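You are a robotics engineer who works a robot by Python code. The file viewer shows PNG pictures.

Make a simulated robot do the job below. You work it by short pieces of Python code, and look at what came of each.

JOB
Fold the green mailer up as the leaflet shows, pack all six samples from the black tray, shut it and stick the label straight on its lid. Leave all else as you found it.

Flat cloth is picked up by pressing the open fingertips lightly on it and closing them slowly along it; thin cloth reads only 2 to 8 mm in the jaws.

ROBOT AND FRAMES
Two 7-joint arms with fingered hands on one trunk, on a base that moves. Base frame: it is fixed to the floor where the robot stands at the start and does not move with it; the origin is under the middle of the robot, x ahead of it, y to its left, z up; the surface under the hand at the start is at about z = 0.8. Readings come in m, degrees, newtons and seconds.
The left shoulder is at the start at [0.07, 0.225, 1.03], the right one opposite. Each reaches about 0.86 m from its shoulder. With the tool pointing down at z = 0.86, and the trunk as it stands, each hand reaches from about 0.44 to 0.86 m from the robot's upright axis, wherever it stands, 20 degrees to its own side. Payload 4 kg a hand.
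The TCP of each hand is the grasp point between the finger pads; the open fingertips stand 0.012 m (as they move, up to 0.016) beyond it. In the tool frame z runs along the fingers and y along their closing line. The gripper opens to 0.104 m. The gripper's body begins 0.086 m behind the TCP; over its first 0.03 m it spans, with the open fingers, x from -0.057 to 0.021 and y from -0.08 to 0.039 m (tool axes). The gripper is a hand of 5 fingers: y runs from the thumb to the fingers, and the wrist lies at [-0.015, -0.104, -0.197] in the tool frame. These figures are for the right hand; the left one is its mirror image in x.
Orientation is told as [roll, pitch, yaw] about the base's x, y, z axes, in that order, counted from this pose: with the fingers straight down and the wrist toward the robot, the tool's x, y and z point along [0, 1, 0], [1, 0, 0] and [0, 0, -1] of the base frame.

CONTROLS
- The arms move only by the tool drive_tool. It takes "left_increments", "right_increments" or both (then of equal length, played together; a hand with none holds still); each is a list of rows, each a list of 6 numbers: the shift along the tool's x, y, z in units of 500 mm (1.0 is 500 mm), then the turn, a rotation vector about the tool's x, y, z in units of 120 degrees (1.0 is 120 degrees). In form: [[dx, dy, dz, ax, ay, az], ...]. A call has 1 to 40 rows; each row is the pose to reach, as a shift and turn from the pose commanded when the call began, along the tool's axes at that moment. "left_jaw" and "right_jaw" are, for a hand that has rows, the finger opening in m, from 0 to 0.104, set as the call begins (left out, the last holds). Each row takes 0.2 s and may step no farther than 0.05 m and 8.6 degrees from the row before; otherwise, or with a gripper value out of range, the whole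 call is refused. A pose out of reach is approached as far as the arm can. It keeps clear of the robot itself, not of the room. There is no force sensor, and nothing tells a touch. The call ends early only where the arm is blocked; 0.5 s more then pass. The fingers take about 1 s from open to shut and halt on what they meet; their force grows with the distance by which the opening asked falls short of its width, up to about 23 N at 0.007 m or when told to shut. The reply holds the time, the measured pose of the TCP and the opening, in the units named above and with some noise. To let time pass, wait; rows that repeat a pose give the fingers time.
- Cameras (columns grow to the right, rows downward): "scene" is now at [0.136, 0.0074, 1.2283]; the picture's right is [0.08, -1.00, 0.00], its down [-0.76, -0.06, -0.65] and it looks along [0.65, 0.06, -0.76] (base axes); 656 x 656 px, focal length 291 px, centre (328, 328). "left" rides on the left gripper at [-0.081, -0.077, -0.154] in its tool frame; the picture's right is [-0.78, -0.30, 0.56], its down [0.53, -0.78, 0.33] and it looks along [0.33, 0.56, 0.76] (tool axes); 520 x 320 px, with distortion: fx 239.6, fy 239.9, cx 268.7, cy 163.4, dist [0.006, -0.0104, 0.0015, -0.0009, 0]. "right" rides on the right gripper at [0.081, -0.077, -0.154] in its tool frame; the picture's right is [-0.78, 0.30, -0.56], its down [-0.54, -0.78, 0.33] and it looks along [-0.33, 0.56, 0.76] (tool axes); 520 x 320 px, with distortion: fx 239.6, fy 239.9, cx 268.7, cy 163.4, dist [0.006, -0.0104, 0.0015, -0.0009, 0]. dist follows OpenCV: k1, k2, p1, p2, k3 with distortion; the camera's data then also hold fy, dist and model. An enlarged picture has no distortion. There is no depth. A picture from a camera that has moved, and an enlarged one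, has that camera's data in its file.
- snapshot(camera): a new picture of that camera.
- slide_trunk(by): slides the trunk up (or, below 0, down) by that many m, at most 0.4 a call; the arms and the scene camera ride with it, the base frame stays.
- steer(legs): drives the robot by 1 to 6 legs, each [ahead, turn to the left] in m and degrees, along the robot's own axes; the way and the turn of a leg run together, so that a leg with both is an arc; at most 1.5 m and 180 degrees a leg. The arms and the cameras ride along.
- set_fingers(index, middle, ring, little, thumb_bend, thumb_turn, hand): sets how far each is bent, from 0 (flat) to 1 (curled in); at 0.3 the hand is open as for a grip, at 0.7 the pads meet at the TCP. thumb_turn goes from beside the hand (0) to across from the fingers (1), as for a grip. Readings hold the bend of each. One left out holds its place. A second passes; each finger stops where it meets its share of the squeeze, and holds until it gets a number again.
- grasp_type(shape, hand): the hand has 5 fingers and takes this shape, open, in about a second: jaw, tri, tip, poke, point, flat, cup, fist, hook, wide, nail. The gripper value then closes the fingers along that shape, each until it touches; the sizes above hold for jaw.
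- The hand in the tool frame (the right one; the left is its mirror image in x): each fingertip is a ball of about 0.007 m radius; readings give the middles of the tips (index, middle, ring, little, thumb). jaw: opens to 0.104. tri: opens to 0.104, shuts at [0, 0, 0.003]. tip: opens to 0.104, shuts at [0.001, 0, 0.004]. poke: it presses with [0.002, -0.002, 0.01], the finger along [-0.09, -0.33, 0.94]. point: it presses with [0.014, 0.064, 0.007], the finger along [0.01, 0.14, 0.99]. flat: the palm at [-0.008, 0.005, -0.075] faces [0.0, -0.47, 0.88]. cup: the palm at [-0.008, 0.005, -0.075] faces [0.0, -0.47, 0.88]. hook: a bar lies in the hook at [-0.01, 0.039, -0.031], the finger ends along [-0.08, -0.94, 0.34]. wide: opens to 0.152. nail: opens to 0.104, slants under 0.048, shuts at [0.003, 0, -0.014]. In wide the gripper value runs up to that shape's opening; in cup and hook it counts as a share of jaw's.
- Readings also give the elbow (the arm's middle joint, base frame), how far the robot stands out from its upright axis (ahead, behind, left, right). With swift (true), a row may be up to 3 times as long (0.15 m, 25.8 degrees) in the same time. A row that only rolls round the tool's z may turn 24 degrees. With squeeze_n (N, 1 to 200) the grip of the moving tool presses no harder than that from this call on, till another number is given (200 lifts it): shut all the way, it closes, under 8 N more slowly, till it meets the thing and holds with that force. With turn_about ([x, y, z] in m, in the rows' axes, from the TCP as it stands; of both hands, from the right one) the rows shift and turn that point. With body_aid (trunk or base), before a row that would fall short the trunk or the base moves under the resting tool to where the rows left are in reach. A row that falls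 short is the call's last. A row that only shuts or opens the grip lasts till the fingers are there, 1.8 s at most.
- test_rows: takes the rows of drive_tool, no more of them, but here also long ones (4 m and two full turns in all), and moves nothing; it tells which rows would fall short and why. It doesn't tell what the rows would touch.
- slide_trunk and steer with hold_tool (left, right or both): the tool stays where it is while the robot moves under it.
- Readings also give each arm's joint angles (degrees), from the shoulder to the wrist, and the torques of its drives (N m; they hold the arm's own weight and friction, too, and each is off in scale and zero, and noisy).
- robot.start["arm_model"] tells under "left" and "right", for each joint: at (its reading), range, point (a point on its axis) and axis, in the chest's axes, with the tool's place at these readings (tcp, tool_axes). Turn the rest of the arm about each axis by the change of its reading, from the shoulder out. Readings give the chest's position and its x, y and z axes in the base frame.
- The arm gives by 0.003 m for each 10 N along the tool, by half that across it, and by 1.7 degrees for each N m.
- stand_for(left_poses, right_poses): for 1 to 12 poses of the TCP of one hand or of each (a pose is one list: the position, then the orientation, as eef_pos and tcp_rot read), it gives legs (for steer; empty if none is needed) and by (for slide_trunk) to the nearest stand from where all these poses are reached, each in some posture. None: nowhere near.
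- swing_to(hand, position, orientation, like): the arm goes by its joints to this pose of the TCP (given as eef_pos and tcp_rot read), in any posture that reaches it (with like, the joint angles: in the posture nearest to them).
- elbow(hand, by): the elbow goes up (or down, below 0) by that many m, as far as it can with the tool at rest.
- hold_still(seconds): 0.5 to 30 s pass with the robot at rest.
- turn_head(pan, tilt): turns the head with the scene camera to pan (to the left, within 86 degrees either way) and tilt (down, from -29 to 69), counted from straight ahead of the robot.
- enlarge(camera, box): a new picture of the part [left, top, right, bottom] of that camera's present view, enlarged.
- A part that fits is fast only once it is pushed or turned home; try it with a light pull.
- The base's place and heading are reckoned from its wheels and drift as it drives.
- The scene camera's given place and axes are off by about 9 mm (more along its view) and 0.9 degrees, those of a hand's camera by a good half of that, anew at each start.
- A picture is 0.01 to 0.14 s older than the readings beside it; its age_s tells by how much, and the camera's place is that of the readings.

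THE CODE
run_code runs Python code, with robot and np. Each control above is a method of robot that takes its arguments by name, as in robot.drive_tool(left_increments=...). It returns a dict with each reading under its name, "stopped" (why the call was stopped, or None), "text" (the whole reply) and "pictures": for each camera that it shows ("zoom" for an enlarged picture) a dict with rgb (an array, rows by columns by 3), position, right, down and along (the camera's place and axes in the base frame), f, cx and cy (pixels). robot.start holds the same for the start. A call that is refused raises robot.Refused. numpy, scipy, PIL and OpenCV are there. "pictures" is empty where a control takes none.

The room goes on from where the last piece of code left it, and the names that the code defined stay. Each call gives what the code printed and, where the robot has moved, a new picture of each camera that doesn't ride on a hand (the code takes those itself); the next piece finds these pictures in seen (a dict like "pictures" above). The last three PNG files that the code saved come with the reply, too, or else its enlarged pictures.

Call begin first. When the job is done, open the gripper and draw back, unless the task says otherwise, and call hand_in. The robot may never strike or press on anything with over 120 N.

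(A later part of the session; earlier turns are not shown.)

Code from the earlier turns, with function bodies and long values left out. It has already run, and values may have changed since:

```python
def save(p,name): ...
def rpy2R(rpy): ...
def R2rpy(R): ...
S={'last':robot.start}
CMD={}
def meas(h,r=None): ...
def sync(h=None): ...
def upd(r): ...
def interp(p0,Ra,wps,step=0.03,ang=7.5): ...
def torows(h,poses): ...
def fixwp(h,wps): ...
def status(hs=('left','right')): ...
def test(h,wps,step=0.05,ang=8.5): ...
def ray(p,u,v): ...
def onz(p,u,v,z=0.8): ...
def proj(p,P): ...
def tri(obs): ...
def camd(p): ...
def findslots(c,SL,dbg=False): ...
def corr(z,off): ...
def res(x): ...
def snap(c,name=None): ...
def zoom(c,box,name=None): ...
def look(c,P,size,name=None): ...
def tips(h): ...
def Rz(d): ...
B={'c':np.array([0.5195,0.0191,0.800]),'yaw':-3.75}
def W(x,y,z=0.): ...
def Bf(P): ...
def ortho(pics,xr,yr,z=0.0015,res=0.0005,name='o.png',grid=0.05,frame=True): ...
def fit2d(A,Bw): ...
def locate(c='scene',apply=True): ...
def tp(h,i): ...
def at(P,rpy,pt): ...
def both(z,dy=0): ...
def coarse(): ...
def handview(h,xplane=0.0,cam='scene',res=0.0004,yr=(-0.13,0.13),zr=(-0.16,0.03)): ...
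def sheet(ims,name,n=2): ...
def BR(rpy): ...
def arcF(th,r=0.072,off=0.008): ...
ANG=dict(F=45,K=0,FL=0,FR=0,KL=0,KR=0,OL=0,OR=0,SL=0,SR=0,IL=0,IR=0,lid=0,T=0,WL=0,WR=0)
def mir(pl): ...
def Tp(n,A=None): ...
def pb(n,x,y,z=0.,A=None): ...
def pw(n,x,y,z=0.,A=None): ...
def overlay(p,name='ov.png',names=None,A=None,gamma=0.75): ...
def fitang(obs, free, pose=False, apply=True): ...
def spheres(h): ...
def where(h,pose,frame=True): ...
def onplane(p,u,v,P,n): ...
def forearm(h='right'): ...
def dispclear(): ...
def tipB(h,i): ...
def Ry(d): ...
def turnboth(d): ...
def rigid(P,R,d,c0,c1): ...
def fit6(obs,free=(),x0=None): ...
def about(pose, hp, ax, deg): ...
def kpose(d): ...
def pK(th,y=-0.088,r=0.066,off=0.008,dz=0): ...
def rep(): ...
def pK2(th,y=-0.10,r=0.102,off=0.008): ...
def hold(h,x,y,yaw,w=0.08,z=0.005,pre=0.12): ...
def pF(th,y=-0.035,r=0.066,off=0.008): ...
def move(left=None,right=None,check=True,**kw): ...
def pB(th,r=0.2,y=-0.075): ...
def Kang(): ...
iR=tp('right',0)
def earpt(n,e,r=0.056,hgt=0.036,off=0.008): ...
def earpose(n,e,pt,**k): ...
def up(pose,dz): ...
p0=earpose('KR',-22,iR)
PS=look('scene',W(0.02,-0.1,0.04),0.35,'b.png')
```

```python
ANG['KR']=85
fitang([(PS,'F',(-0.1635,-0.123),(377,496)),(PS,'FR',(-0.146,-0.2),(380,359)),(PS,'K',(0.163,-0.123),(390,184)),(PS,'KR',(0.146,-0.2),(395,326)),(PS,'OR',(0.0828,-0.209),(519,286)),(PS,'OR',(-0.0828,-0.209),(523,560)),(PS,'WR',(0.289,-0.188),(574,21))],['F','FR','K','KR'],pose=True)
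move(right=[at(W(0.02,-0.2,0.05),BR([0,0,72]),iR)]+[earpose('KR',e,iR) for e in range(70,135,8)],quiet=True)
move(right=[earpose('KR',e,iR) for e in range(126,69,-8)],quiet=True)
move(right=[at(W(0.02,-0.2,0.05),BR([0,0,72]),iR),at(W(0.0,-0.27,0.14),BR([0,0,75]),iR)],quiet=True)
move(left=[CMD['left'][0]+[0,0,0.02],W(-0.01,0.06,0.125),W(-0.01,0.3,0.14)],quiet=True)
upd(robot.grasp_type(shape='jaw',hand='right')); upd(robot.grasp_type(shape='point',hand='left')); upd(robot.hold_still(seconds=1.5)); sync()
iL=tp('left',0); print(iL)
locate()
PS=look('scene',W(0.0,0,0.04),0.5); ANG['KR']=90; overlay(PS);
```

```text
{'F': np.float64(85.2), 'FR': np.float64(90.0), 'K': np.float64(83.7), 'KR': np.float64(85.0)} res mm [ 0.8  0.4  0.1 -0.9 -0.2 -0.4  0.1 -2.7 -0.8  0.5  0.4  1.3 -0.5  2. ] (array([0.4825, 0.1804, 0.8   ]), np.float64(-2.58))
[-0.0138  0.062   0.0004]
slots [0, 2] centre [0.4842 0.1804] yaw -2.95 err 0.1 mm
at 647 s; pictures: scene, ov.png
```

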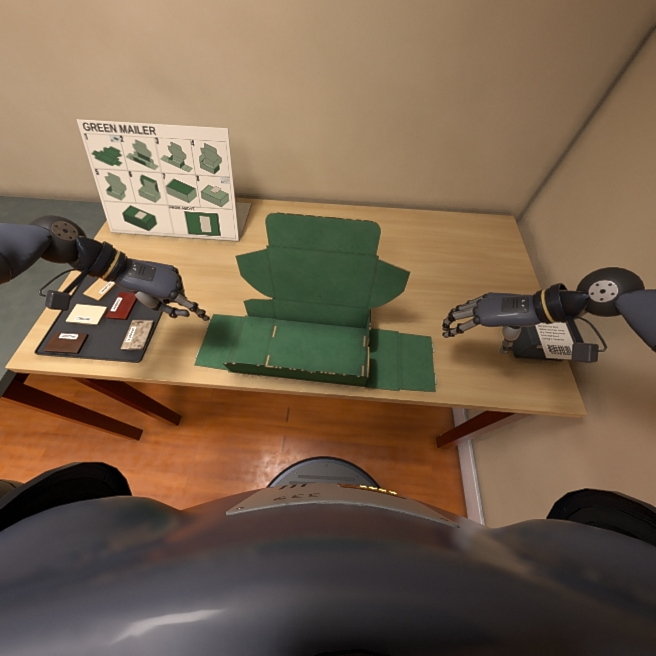

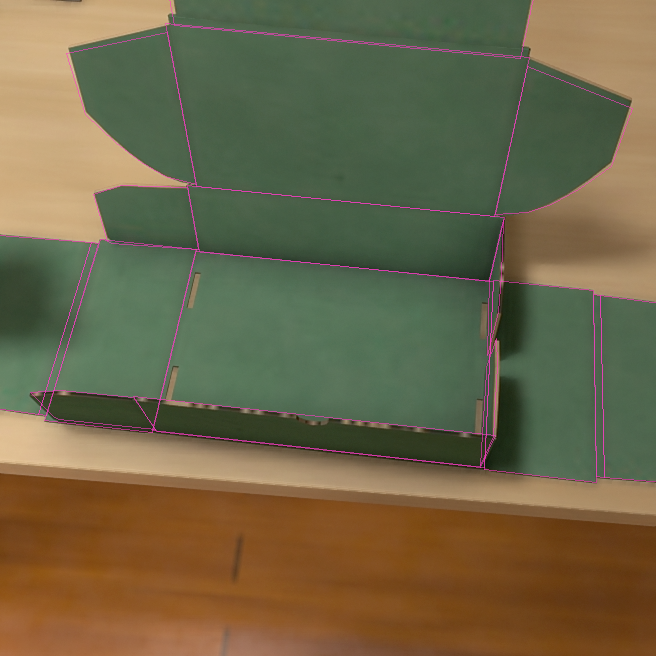

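```python
move(right=[(W(-0.01,-0.2,0.14),BR([0,0,78]))],rj=0.07,squeeze_n=200,quiet=True)
hold('right',-0.005,-0.033,78,w=0.07,pre=0.125)
p0=earpose('FL',-14,iL)
move(left=[at(W(-0.07,0.24,0.12),BR([0,0,-60]),iL),up(p0,0.07),p0],quiet=True)
move(left=[earpose('FL',e,iL) for e in range(-8,129,8)]); print(tipB('left',0))
move(left=[earpose('FL',e,iL) for e in range(120,63,-8)],quiet=True)
move(left=[up(CMD['left'],0.08),at(W(0.03,0.25,0.12),BR([0,0,-80]),iL)],quiet=True)
look('scene',W(0.0,0.1,0.04),0.35,'a.png')
p0=earpose('KL',-14,iL)
move(left=[at(W(0.11,0.25,0.09),BR([0,0,-90]),iL),(p0[0]+Rz(B['yaw'])@[0.004,0.05,0.01],p0[1]),p0],quiet=True)
move(left=[earpose('KL',e,iL) for e in list(range(-8,129,8))+[131]]); print(tipB('left',0))
move(left=[earpose('KL',e,iL) for e in range(120,63,-8)],quiet=True)
move(left=[at(W(0.02,0.2,0.05),BR([0,0,-72]),iL),at(W(0.0,0.29,0.12),BR([0,0,-75]),iL)],quiet=True)
PS=look('scene',W(0.0,0.1,0.04),0.35,'b.png'); Pr=snap('right','r.png')
```

```text
hold right [-0.5  2.3  9.1] [array([-0.002,  0.012,  0.01 ]), array([0.03 , 0.006, 0.013]), array([-0.015, -0.074,  0.011])]
left pos [0.4629 0.3387 0.8402] rpy [ -0.1  -0.2 -84.2] err mm [ 1.1 -0.7 -1.2] deg 0.5 w 0.0001 q [74.4, 55.4, -115.5, 98.5, 116.5, -29.5, -68.1]
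[-0.0334  0.0925  0.0401]
left pos [0.5187 0.3334 0.8409] rpy [  0.   -0.2 -70.8] err mm [-0.7  0.2 -1.5] deg 0.2 w 0.0961 q [79.2, 50.3, -119.6, 92.8, 117.9, -22.8, -55.5]
[0.0361 0.0926 0.0411]
at 677 s; pictures: scene, a.png, b.png, r.png
```

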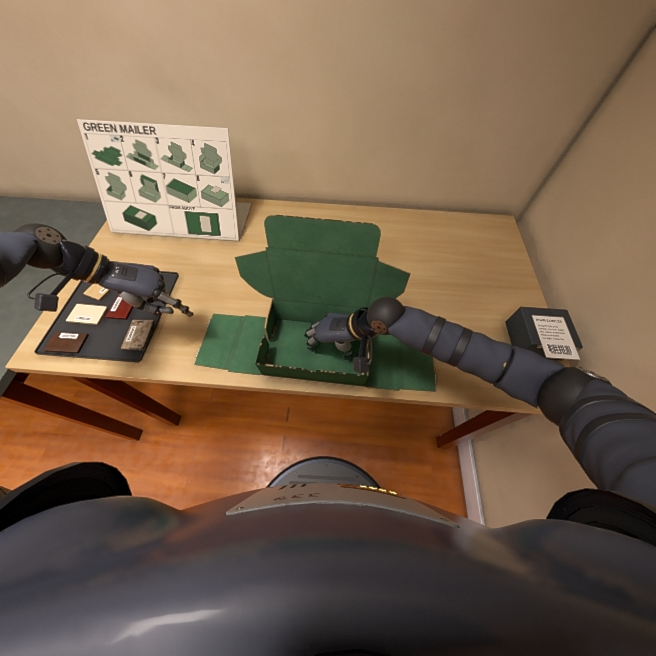

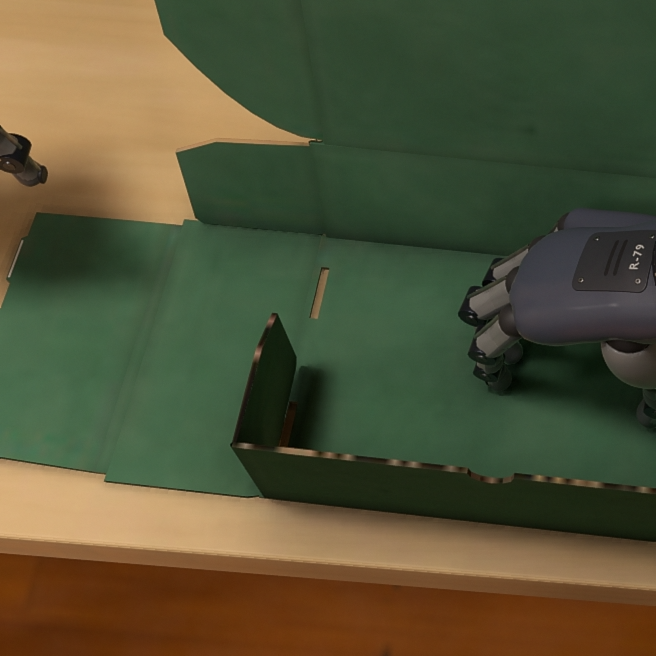

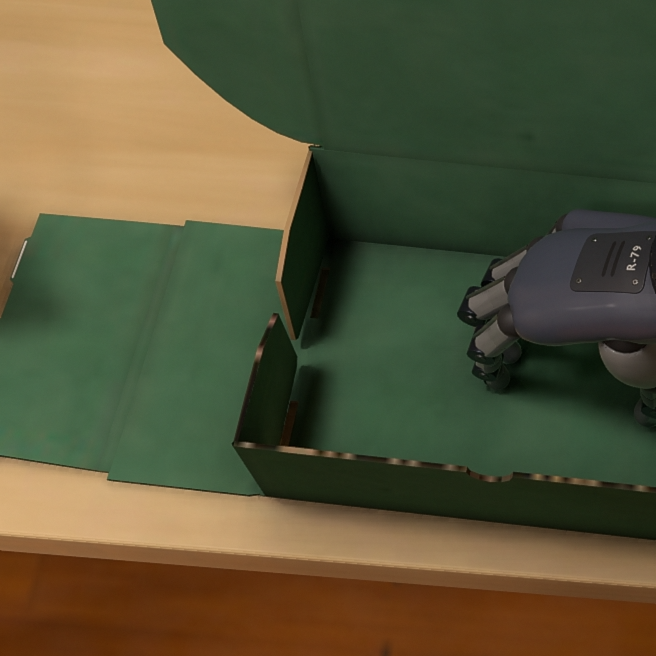

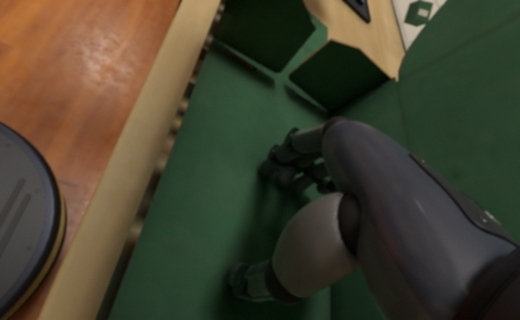

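```python
ANG.update(FL=92,KL=92)
fitang([(PS,'F',(-0.1635,0.123),(235,444)),(PS,'FL',(-0.146,0.2),(275,314)),(PS,'FL',(-0.087,0.2),(297,358)),(PS,'K',(0.163,0.123),(311,146)),(PS,'KL',(0.146,0.2),(278,281)),(PS,'KL',(0.087,0.2),(291,338)),(PS,'OL',(0.0828,0.209),(186,220)),(PS,'OL',(-0.0828,0.209),(108,479)),(PS,'IL',(0.076,0.295),(40,214)),(PS,'WL',(0.232,0.188),(164,43))],['F','FL','K','KL','lid'],pose=True)
move(right=[CMD['right'][0]+[0,0,0.02],W(-0.01,-0.033,0.125),W(-0.01,-0.28,0.14)],quiet=True)
locate()
a=look('scene',W(0.0,0.12,0.04),0.22); b=look('scene',W(0.0,-0.12,0.04),0.22)
sheet([overlay(a,None),overlay(b,None)],'a.png')
p=snap('scene'); print([onz(p,*uv,0.7995) for uv in [(100,376),(500,405)]])
Zt=look('scene',W(-0.12,0,0),0.9,'t.png')
```

```text
{'F': np.float64(85.1), 'FL': np.float64(90.7), 'K': np.float64(84.9), 'KL': np.float64(87.6), 'lid': np.float64(0.4)} res mm [-0.8 -0.   0.6 -1.1 -0.4 -1.3 -0.6  0.2 -0.8 -1.1  0.7  1.6  0.1  0.5 -0.2  0.2  1.   1.1  0.3  0.1] (array([0.4841, 0.1805, 0.8   ]), np.float64(-2.93))
slots [0, 2] centre [0.4847 0.1807] yaw -3.11 err 0.1 mm
[array([0.3821, 0.6973, 0.7995]), array([ 0.3721, -0.2585,  0.7995])]
at 680 s; pictures: scene, a.png, t.png
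```

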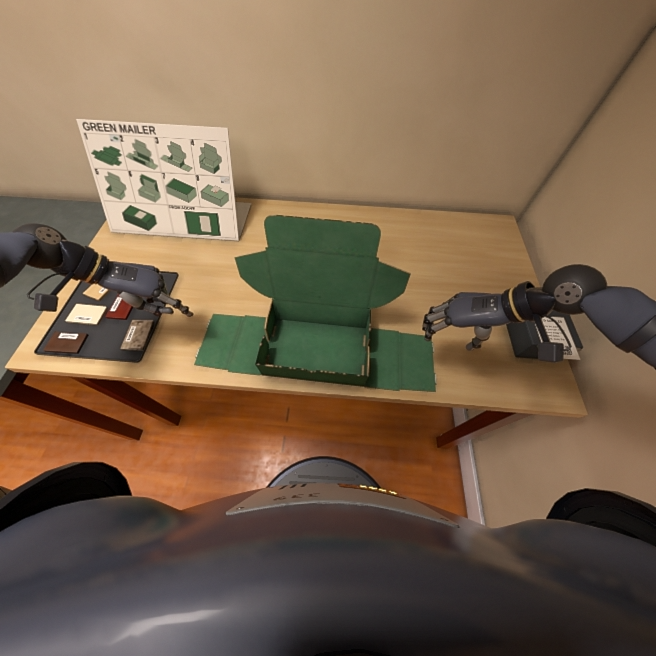

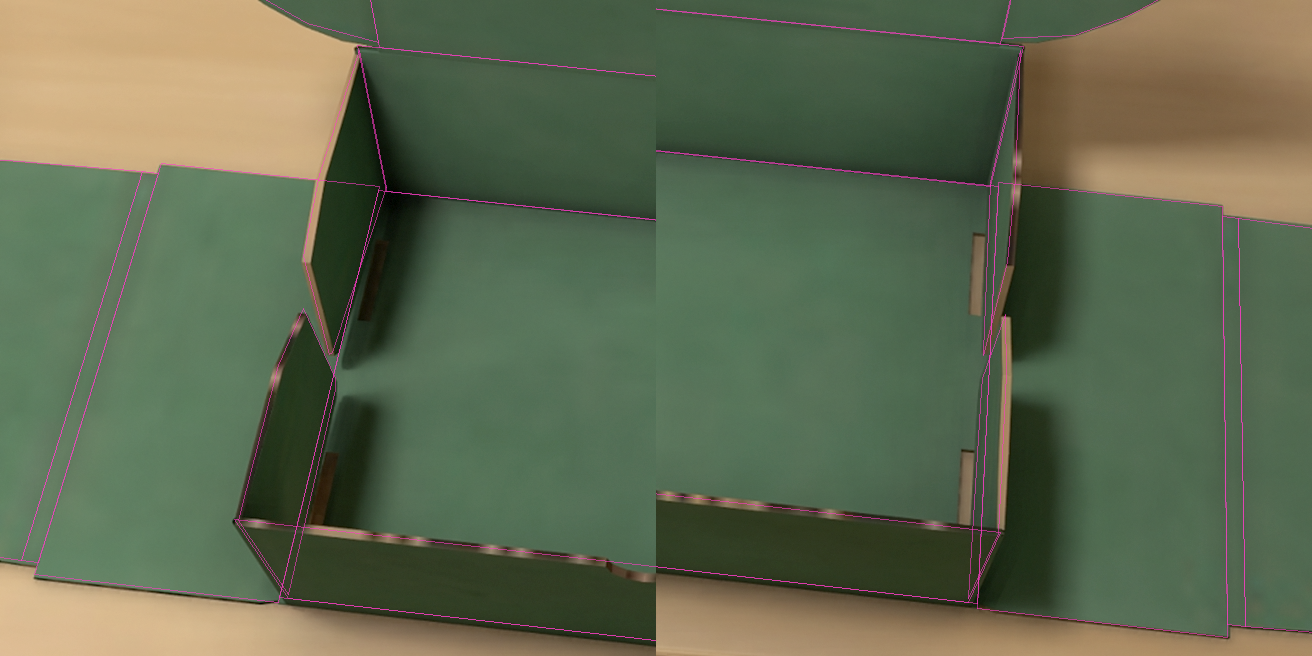

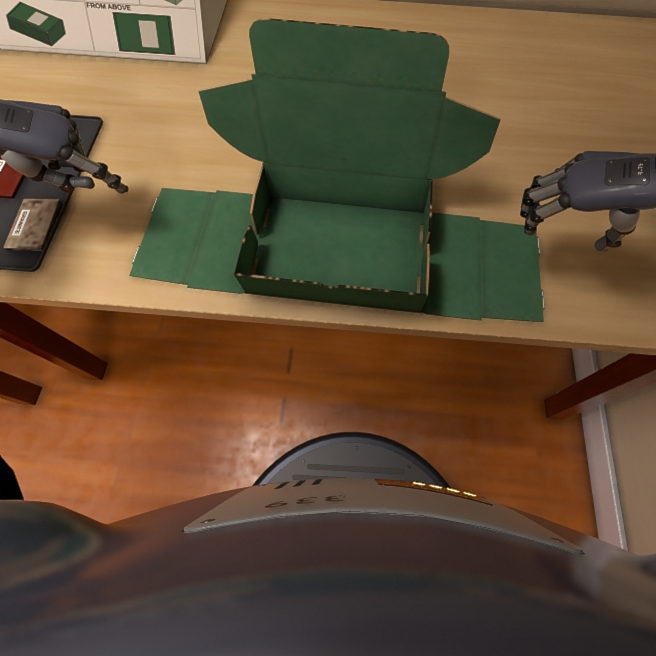

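```python
e1,e2=onz(Zt,30,299.5,0.7995),onz(Zt,630,349,0.7995); print(e1,e2)
raw=ortho([Zt],(0.34,0.44),(-0.2,0.56),z=0.7995,res=0.0006,frame=False,name='o.png',grid=0.02)
upd(robot.grasp_type(shape='tri',hand='left'));upd(robot.grasp_type(shape='tri',hand='right'))
r=upd(robot.steer(legs=[[-0.10,0]])); sync(); print(r['robot x, y, heading'],r['chest position']); upd(robot.turn_head(pan=3,tilt=57))
locate()
```

```text
[0.3805 0.6088 0.7995] [ 0.3635 -0.2248  0.7995]
[-0.0614, 0.1347, 0.6] [-0.0659, 0.1306, 1.2834]
slots [0, 2] centre [0.4849 0.1804] yaw -2.98 err 0.1 mm
at 686 s; pictures: scene, o.png
```

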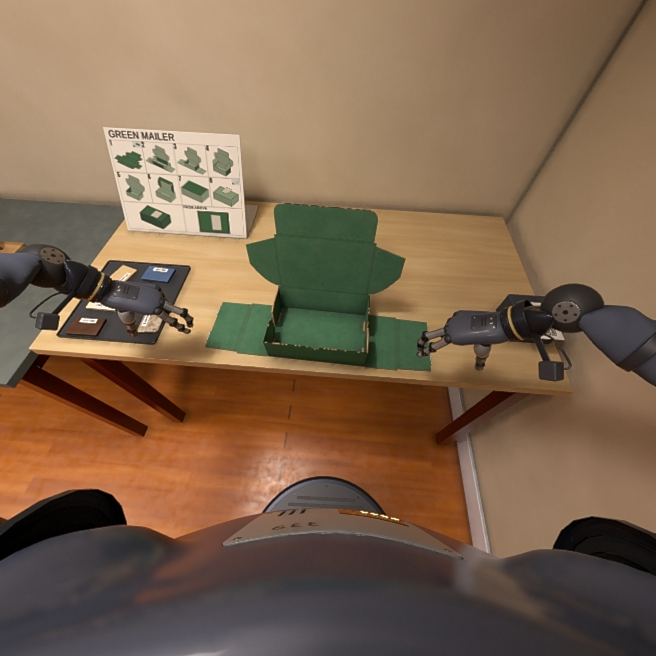

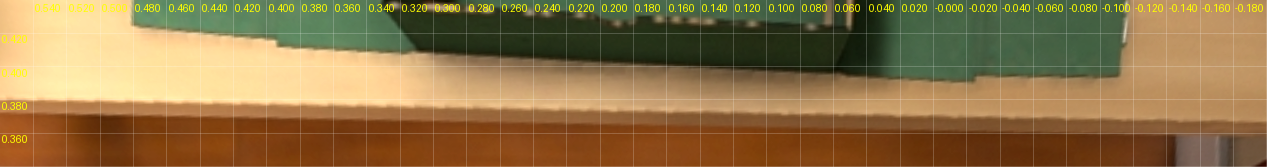

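```python
def carry(c1,yaw1,zg=0.055,yg=0.085,lift=0.0,sq=10):
    xg=-0.081-zg/np.tan(np.radians(ANG['F']))
    GL,GR=W(xg,yg,zg),W(xg,-yg,zg); RL,RR=BR([0,0,-24]),BR([0,0,24])
    c0=np.r_[B['c'][:2],0]; c1=np.r_[c1,0]; d=yaw1-B['yaw']
    move(left=[(GL+[0,0,0.07],RL)],right=[(GR+[0,0,0.07],RR)],lj=0.036,rj=0.036,quiet=True)
    move(left=[GL],right=[GR],step=0.015,quiet=True)
    move(left=[CMD['left']]*3,right=[CMD['right']]*3,lj=0,rj=0,squeeze_n=sq,quiet=True)
    n=8; dz=np.array([0,0,lift])
    move(left=[rigid(GL+dz*(k<n),RL,d*k/n,c0,c0+(c1-c0)*k/n) for k in range(n+1)],right=[rigid(GR+dz*(k<n),RR,d*k/n,c0,c0+(c1-c0)*k/n) for k in range(n+1)],step=0.006,ang=2,quiet=True)
    move(left=[CMD['left']]*4,right=[CMD['right']]*4,lj=0.036,rj=0.036,squeeze_n=200,quiet=True)
    B['c']=np.r_[c1[:2],0.8]; B['yaw']=yaw1
    move(left=[CMD['left'][0]+[0,0,0.065],(W(-0.04,0.28,0.14),BR([0,0,-60]))],right=[CMD['right'][0]+[0,0,0.065],(W(-0.04,-0.28,0.14),BR([0,0,60]))],quiet=True)
carry([0.428,0.18],-0.8)
locate()
a=look('scene',W(0.0,0.12,0.04),0.25); b=look('scene',W(0.0,-0.12,0.04),0.25)
sheet([overlay(a,None),overlay(b,None)],'a.png')
```

```text
slots [0, 2] centre [0.4265 0.1822] yaw -0.67 err 0.1 mm
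at 704 s; pictures: scene, a.png
```

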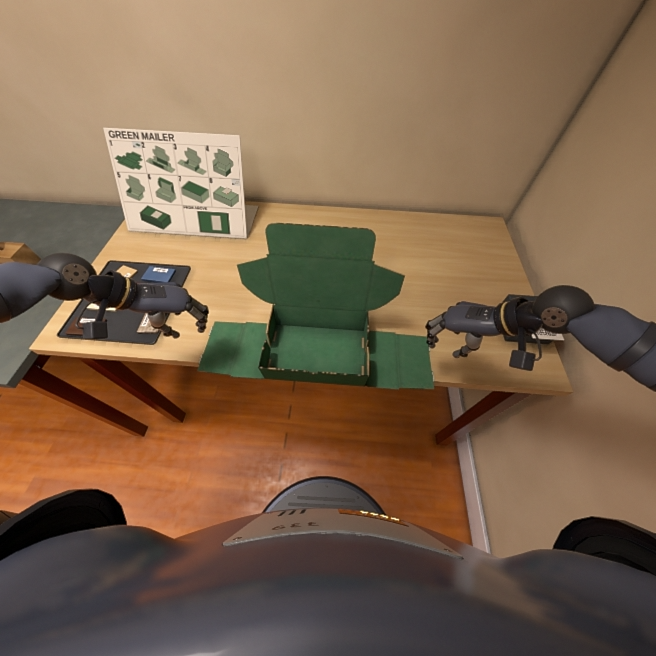

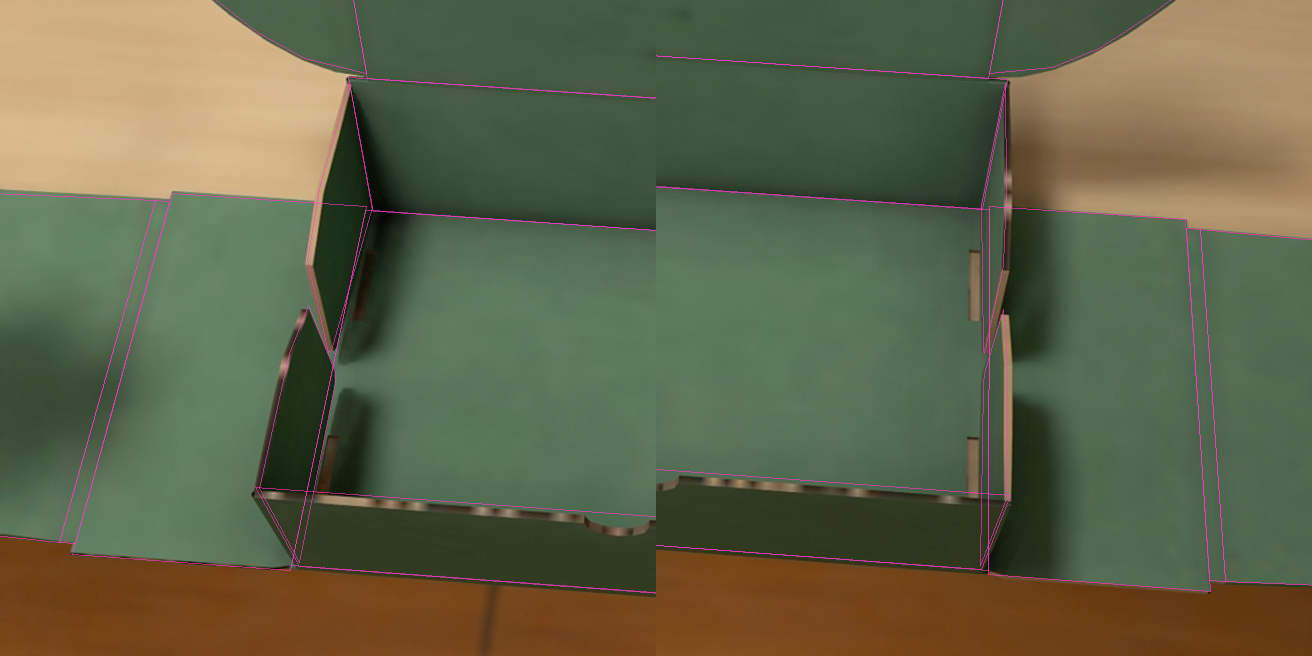

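```python
def hookshape(h):
    upd(robot.grasp_type(shape='nail',hand=h)); kw={'lj':0.04} if h=='left' else {'rj':0.04}
    move(**{h:[CMD[h]]*5},**kw,quiet=True)
    for i in range(4): upd(robot.set_fingers(index=0.0,hand=h))
    print(S['last'][h+'_fingertips']); return tp(h,4),tp(h,0)
tR,xR=hookshape('right')
upd(robot.grasp_type(shape='jaw',hand='left'))
move(left=[(W(-0.01,0.2,0.14),BR([0,0,-78]))],lj=0.065,quiet=True)
hold('left',0.0,0.04,-80,w=0.065,pre=0.125)
# back wall: index behind the right wing
RW=BR([0,-25,90])
move(right=[at(W(0.03,-0.24,0.2),RW,xR),at(W(0.125,-0.23,0.19),RW,xR),at(W(0.125,-0.135,0.19),RW,xR)],quiet=True)
move(right=[at(W(0.0935,-0.135,0.19),RW,xR)]*2,step=0.004,quiet=True); print(tipB('right',0))
move(right=[at(W(0.115,-0.135,0.19),RW,xR),at(W(0.115,-0.23,0.19),RW,xR),at(W(-0.03,-0.23,0.19),BR([0,-20,70]),xR)],quiet=True)
PS=look('scene',W(0.03,-0.03,0.1),0.5,'a.png'); Pr=snap('right','r.png')
```

```text
[[0.0115, 0.0962, -0.0237], [-0.0087, -0.0035, -0.0475], [-0.025, -0.0066, -0.0552], [-0.0371, -0.0077, -0.0616], [0.001, -0.028, -0.0155]]
hold left [ 0.5 -0.2  8.5] [array([ 0.001, -0.   ,  0.01 ]), array([0.034, 0.005, 0.012]), array([-0.007,  0.081,  0.01 ])]
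[ 0.0937 -0.135   0.1884]
at 728 s; pictures: scene, a.png, r.png
```

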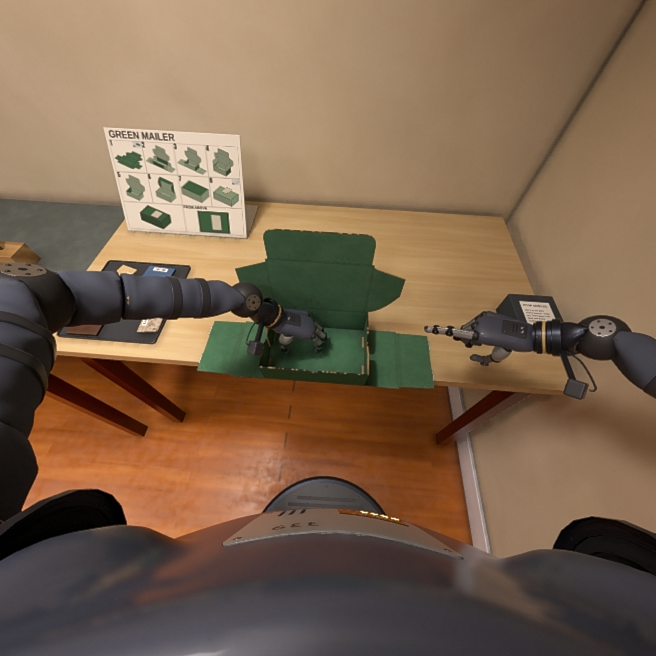

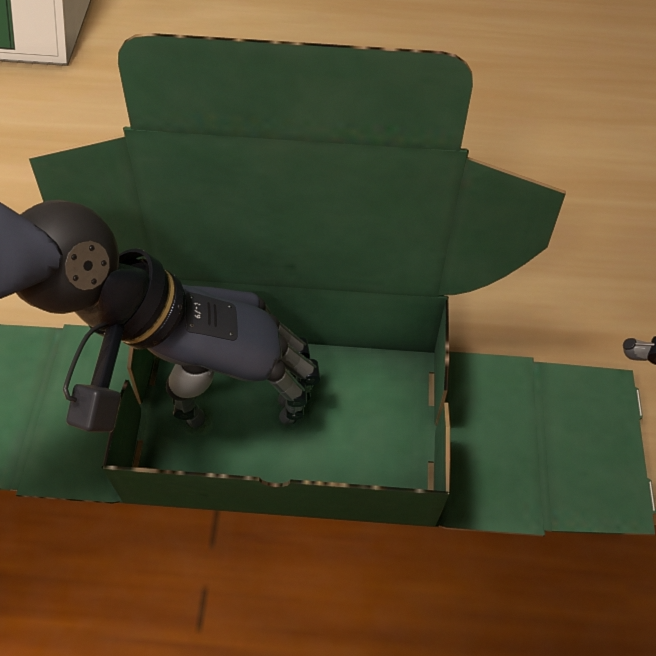

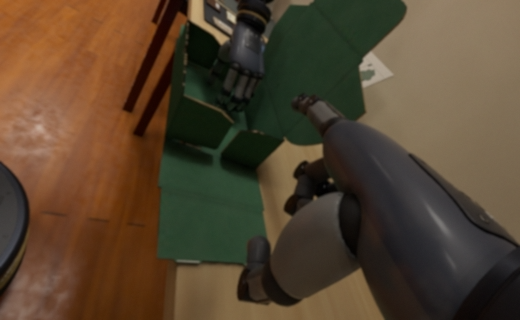

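```python
fitang([(PS,'K',(0.163,-0.123),(447,296)),(PS,'lid',(0.3225,-0.1155),(468,150)),(PS,'lid',(0.3225,0.1155),(124,128)),(PS,'WR',(0.289,-0.188),(565,192)),(PS,'WL',(0.289,0.188),(30,158)),(PS,'F',(-0.1635,0.123),(106,466)),(PS,'F',(-0.1635,-0.123),(448,492)),(PS,'IR',(0.076,-0.295),(633,370)),(PS,'OR',(-0.0828,-0.209),(544,534)),(PS,'OL',(0.0828,0.209),(64,325))],['K','lid','F'],pose=True)
RW=BR([0,-12,65])
move(right=[at(W(-0.12,-0.13,0.13),RW,xR),at(W(-0.115,-0.085,0.07),RW,xR)],quiet=True)
move(right=[at(W(-0.0905,-0.085,0.07),RW,xR)]*2,step=0.004,quiet=True); print(tipB('right',0))
RH=BR([0,-20,88])
move(right=[at(W(-0.115,-0.085,0.07),RW,xR),at(W(-0.115,-0.15,0.12),RW,xR),at(W(-0.072,-0.32,0.06),RH,tR)],quiet=True)
print(where('right',CMD['right'],False)); dispclear()
move(right=[at(W(-0.070,-0.32,-0.013),RH,tR)],step=0.015,quiet=True); dispclear()
move(right=[at(W(-0.068,-0.2835,-0.013),RH,tR)],step=0.01); print(tipB('right',4))
PS=look('scene',W(0.0,-0.15,0.03),0.45,'a.png'); Pr=snap('right','r.png')
```

```text
{'K': np.float64(89.5), 'lid': np.float64(-0.2), 'F': np.float64(83.4)} res mm [ 0.6 -0.1  0.  -0.4 -0.  -0.1  0.4  0.6 -0.3 -0.2 -1.7  0.2  0.8 -0.5 -1.   0.1  0.8  0.1  0.3 -0.1] (array([0.4272, 0.182 , 0.8   ]), np.float64(-0.62))
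[-0.0884 -0.0832  0.0708]
{'wrist': array([ 0.362, -0.271,  1.005]), 'flange': array([ 0.364, -0.212,  0.963]), 'cam': array([ 0.268, -0.227,  0.973]), 'palm': array([ 0.367, -0.162,  0.95 ]), 'palm2': array([ 0.369, -0.117,  0.942])}
forearm clear 0.12784431517299183 cam clear 0.2110196321434275 wrist [ 0.363  -0.2705  1.0021] elbow [ 0.0986 -0.3704  1.1307]
forearm clear 0.08205467981325347 cam clear 0.18975393896731815 wrist [ 0.3645 -0.2712  0.9318] elbow [ 0.1068 -0.3426  1.0892]
right pos [ 0.3589 -0.069   0.7807] rpy [ -0.1 -19.9  87.2] err mm [ 0.3  0.2 -1.3] deg 0.3 w 0.1122 q [23.2, 49.7, -54.0, 78.4, 121.8, -54.0, -100.8]
[-0.0678 -0.2833 -0.0143]
at 737 s; pictures: scene, a.png, r.png
```

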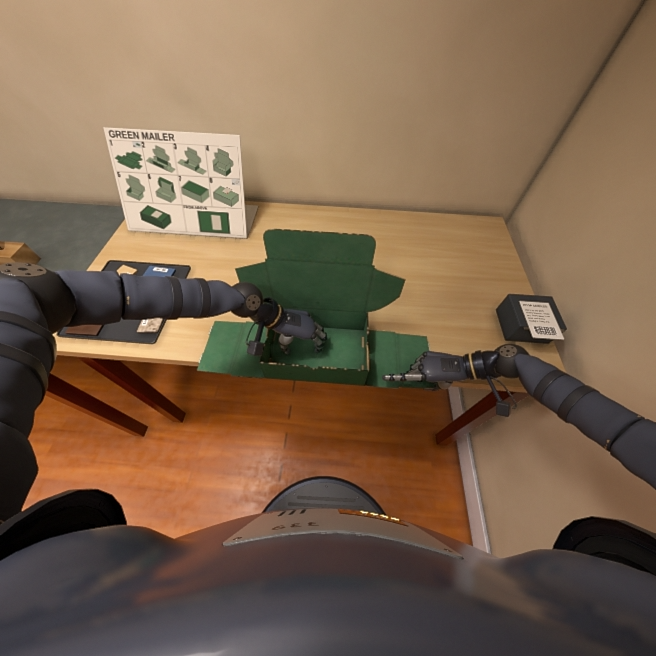

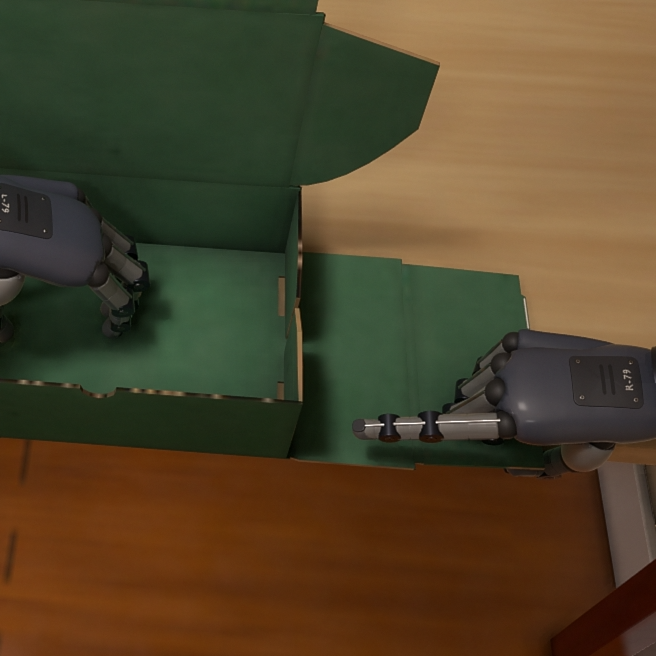

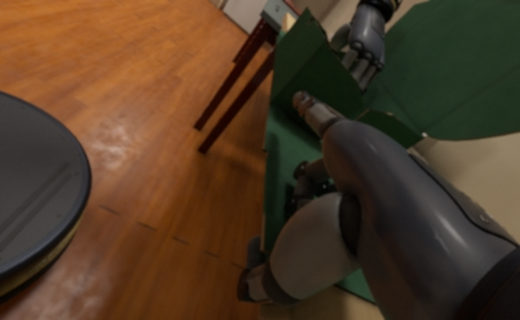

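```python
def pS(th,s,pt,R,x=-0.066):
    r=np.interp(th,[0,30,75],[0.1575,0.156,0.150]); t=np.radians(th); off=0.008
    return at(W(x,s*(0.126+r*np.cos(t)+off*np.sin(t)),0.001+r*np.sin(t)-off*np.cos(t)),R,pt)
move(right=[pS(t,-1,tR,RH) for t in range(0,37,3)])
look('scene',W(0.0,-0.15,0.06),0.4,'a.png')
move(right=[pS(t,-1,tR,RH) for t in range(39,76,3)])
PS=look('scene',W(0.0,-0.15,0.06),0.4,'b.png'); Pr=snap('right','r.png')
```

```text
right pos [ 0.3612 -0.0409  0.8781] rpy [ -0.1 -19.9  87.3] err mm [ 0.3  1.1 -2.7] deg 0.2 w 0.1128 q [29.9, 57.9, -56.4, 96.7, 119.0, -50.0, -83.5]
right pos [0.3637 0.0414 0.9364] rpy [ -0.1 -19.9  87.3] err mm [ 1.9 -0.3 -2.4] deg 0.2 w 0.1127 q [39.4, 53.1, -61.5, 107.0, 106.2, -45.4, -60.7]
at 743 s; pictures: scene, a.png, b.png, r.png
```

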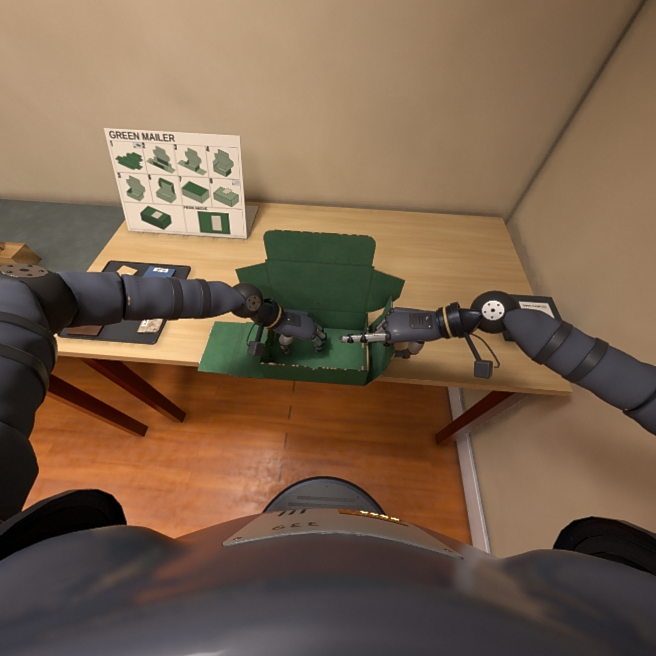

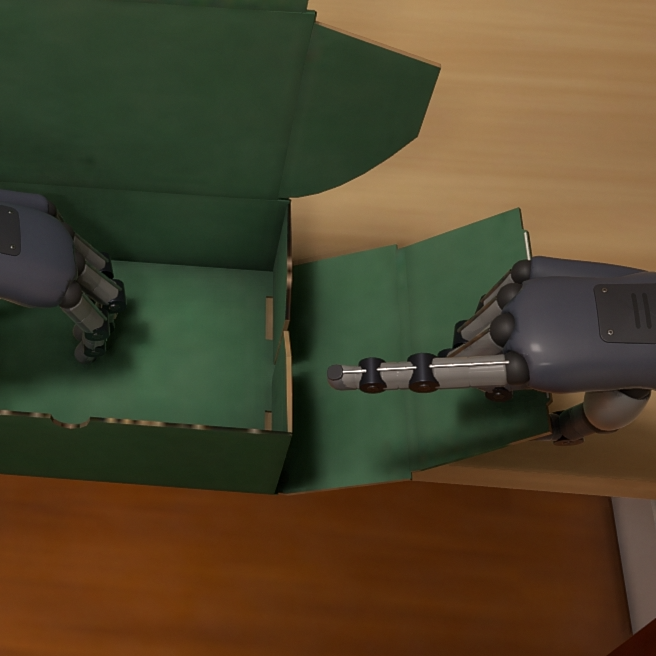

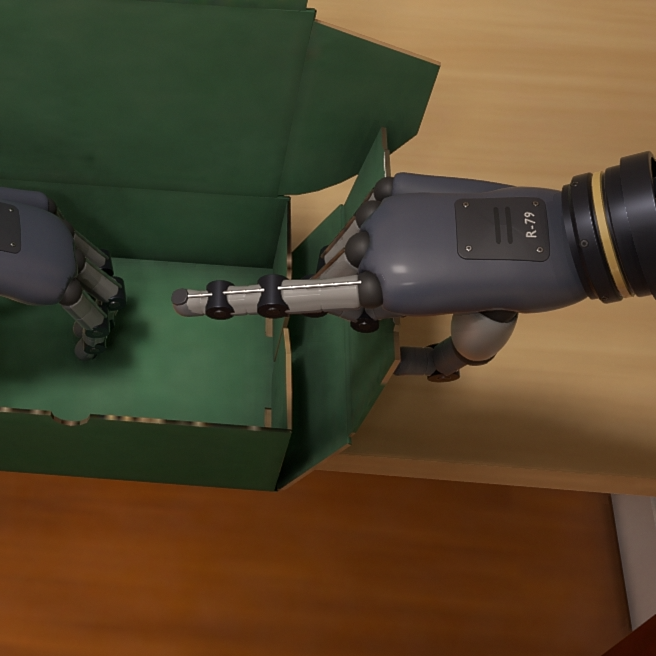

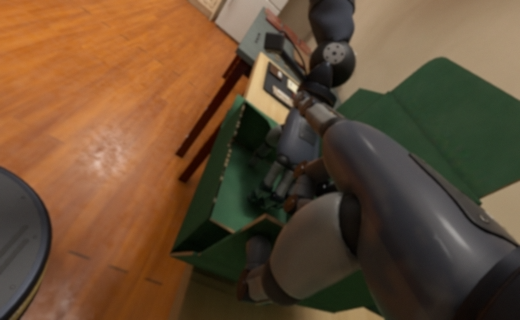

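```python
ANG.update(OR=60,SR=15,IR=15,F=89,K=89.5)
fitang([(PS,'OR',(0.0828,-0.209),(337,204)),(PS,'OR',(-0.0828,-0.209),(350,446)),(PS,'IR',(0.076,-0.295),(384,128)),(PS,'IR',(-0.076,-0.295),(398,374)),(PS,'F',(-0.1635,-0.123),(291,430)),(PS,'K',(0.163,-0.123),(290,197))],['OR','IR','F','K'])
def pS(th,s,pt,R,x=-0.066):
    r=np.interp(th,[0,30,75,110],[0.1575,0.156,0.150,0.146]); t=np.radians(th); off=0.008
    return at(W(x,s*(0.126+r*np.cos(t)+off*np.sin(t)),0.001+r*np.sin(t)-off*np.cos(t)),R,pt)
move(right=[pS(t,-1,tR,RH) for t in range(78,109,3)])
PS=look('scene',W(0.0,-0.12,0.08),0.35,'b.png'); Pr=snap('right','r.png'); Pl=snap('left','l.png')
```

```text
{'OR': np.float64(68.7), 'IR': np.float64(-0.7), 'F': np.float64(89.9), 'K': np.float64(90.1)} res mm [ 2.6 -1.1 -0.1 -2.8  0.4 -1.8  0.9 -8.   0.3 -0.  -0.   0. ] 
right pos [0.3643 0.1251 0.9366] rpy [ -0.1 -19.9  87.3] err mm [ 1.6 -0.7 -1. ] deg 0.2 w 0.113 q [43.3, 41.6, -66.7, 106.3, 92.0, -42.2, -45.7]
at 746 s; pictures: scene, b.png, r.png, l.png
```

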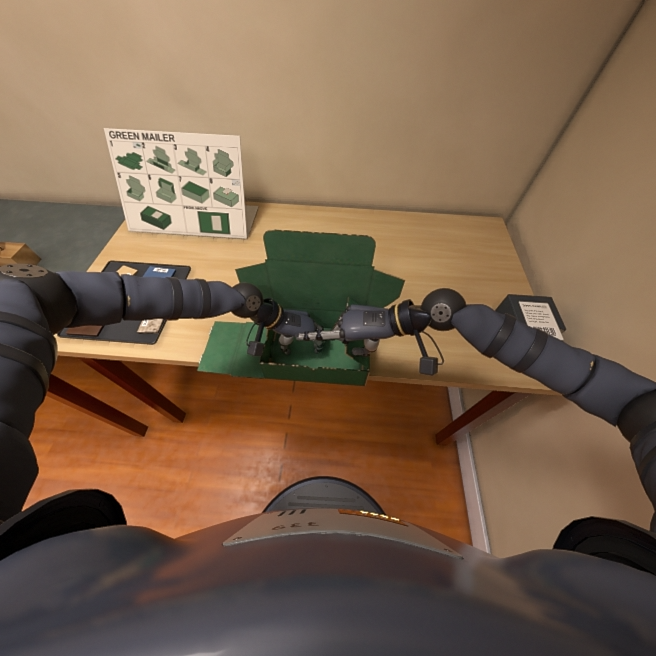

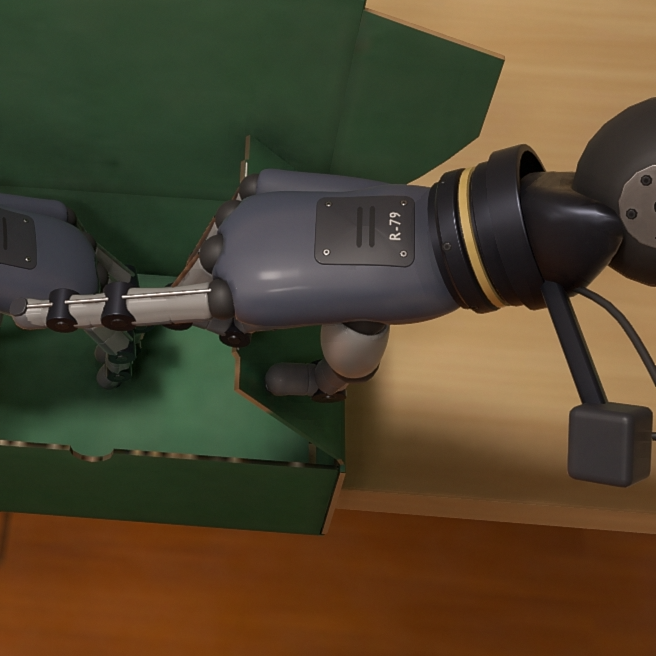

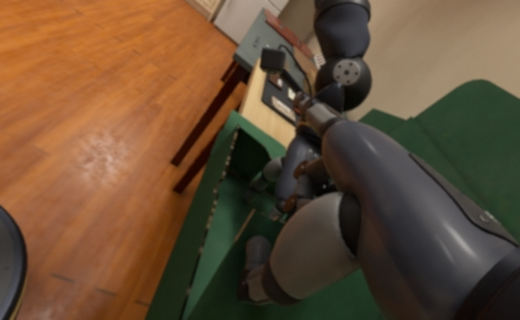

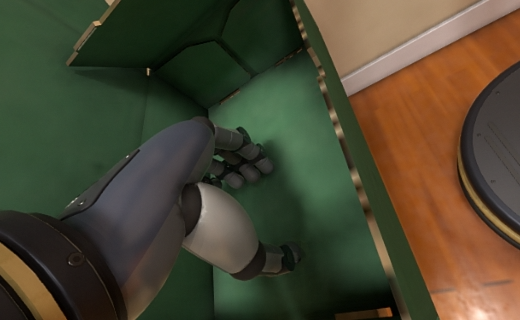

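```python
move(right=[pS(t,-1,tR,RH) for t in range(104,59,-4)]+[at(W(-0.066,-0.27,0.135),RH,tR),at(W(-0.04,-0.31,0.17),RH,tR)],quiet=True)
upd(robot.grasp_type(shape='jaw',hand='right')); move(right=[CMD['right']]*4,rj=0.104,quiet=True)
print(S['last']['right_fingertips'])
PS=look('scene',W(0.0,-0.12,0.08),0.35,'b.png'); Pr=snap('right','r.png'); Pl=snap('left','l.png')
```

```text
[[0.0055, 0.0584, 0.0031], [-0.0113, 0.0586, 0.0042], [-0.0269, 0.0587, 0.0001], [-0.0428, 0.0573, -0.0186], [0.0011, -0.059, 0.0016]]
at 752 s; pictures: scene, b.png, r.png, l.png
```

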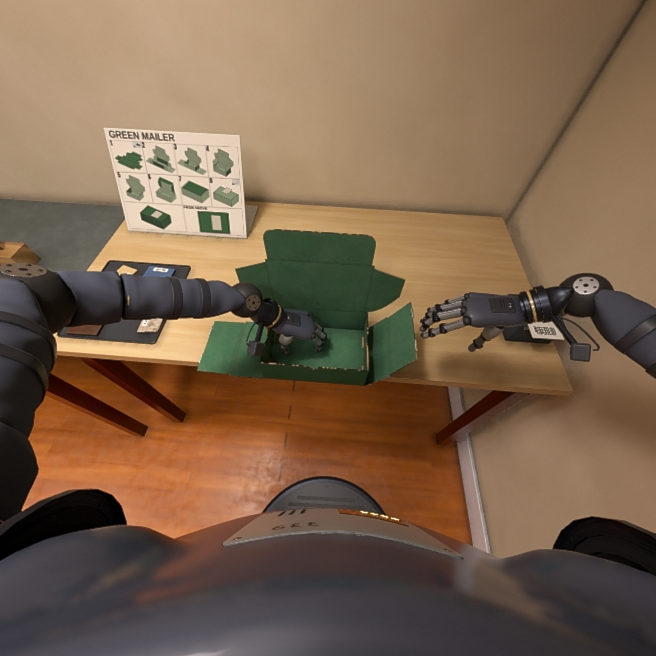

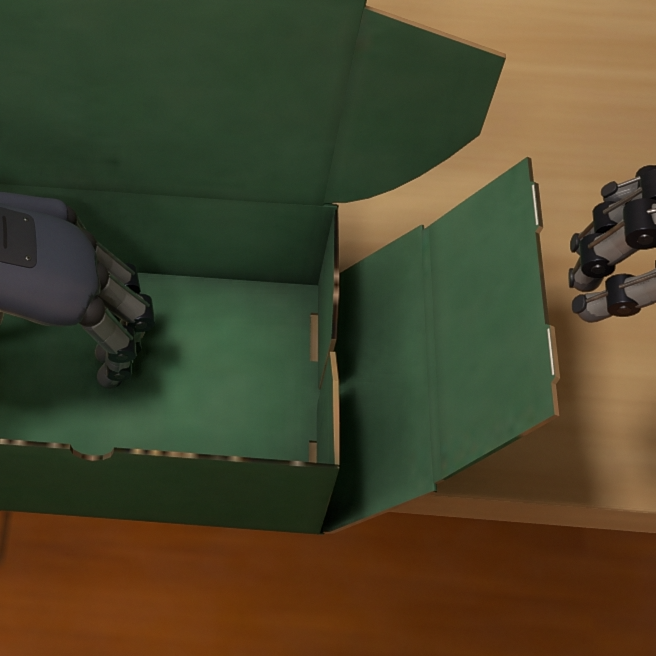

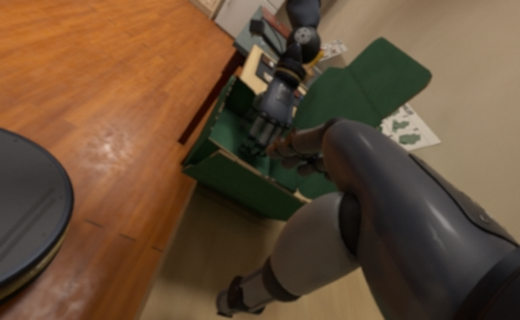

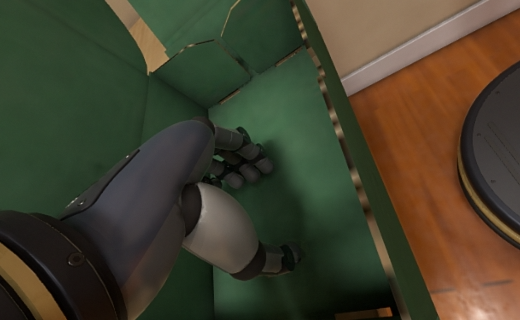

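```python
ANG.update(OR=52,SR=2,IR=2)
fitang([(PS,'OR',(0.0828,-0.209),(423,225)),(PS,'OR',(-0.0828,-0.209),(436,490)),(PS,'IR',(0.076,-0.295),(529,157)),(PS,'IR',(-0.076,-0.295),(558,414)),(PS,'F',(-0.1635,-0.123),(338,465)),(PS,'K',(0.163,-0.123),(336,205))],['OR','IR','F','K'])
def ftip(w): return np.array([0,w/2+0.007,0.0035])
def pB1(th,s,w=0.104,x=-0.008):
    r=np.interp(th,[45,75,100],[0.143,0.141,0.138]); t=np.radians(th); off=0.009
    R=BR([0,np.interp(th,[50,100],[-28,-12]),-90*s])
    return at(W(x,s*(0.126+r*np.cos(t)+off*np.sin(t)),0.001+r*np.sin(t)-off*np.cos(t)),R,ftip(w))
def fyz(ph,rho=0.054,off=0.011):
    t=np.radians(ph); return 0.123-(rho*np.sin(t)-off*np.cos(t)), 0.084+rho*np.cos(t)+off*np.sin(t)
def pB2(ph,s,w,x=-0.008,**k):
    y,z=fyz(ph,**k); R=BR([0,np.interp(ph,[20,80],[-12,0]),-90*s])
    return at(W(x,s*y,z),R,ftip(w))
s=-1
move(right=[at(W(-0.008,-0.30,0.13),BR([0,-28,90]),ftip(0.104)),at(W(-0.008,-0.275,0.09),BR([0,-28,90]),ftip(0.104)),pB1(42,s)],step=0.02,quiet=True); dispclear()
move(right=[pB1(t,s) for t in range(45,100,4)]+[pB2(ph,s,0.104) for ph in range(30,61,6)])
look('scene',W(0.0,-0.12,0.08),0.35,'a.png')
for ph,w in [(68,0.092),(76,0.08),(84,0.068),(92,0.058)]:
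    move(right=[pB2(ph-4,s,w+0.005),pB2(ph,s,w)],rj=w,quiet=True)
print([np.round(Bf(t),3) for t in tips('right')])
PS=look('scene',W(0.0,-0.12,0.08),0.35,'b.png'); Pl=snap('left','l.png')
```

```text
{'OR': np.float64(54.3), 'IR': np.float64(5.5), 'F': np.float64(90.2), 'K': np.float64(90.0)} res mm [ 0.3 -0.8  0.6 -0.6  0.4 -1.1  0.2 -0.3  0.7 -0.   0.8 -0. ] 
forearm clear 0.08012417732845266 cam clear 0.14655704527627614 wrist [ 0.4303 -0.2949  0.9884] elbow [ 0.1471 -0.3357  1.1053]
right pos [0.4198 0.0396 0.9193] rpy [ 0.2 -4.  89.2] err mm [ 2.1 -1.6 -0.6] deg 0.3 w 0.0956 q [53.4, 43.2, -70.2, 95.8, 94.0, -56.4, -49.7]
[array([-0.014, -0.069,  0.093]), array([ 0.004, -0.07 ,  0.094]), array([ 0.02 , -0.068,  0.096]), array([ 0.035, -0.068,  0.109]), array([-0.008, -0.142,  0.093])]
at 766 s; pictures: scene, a.png, b.png, l.png
```

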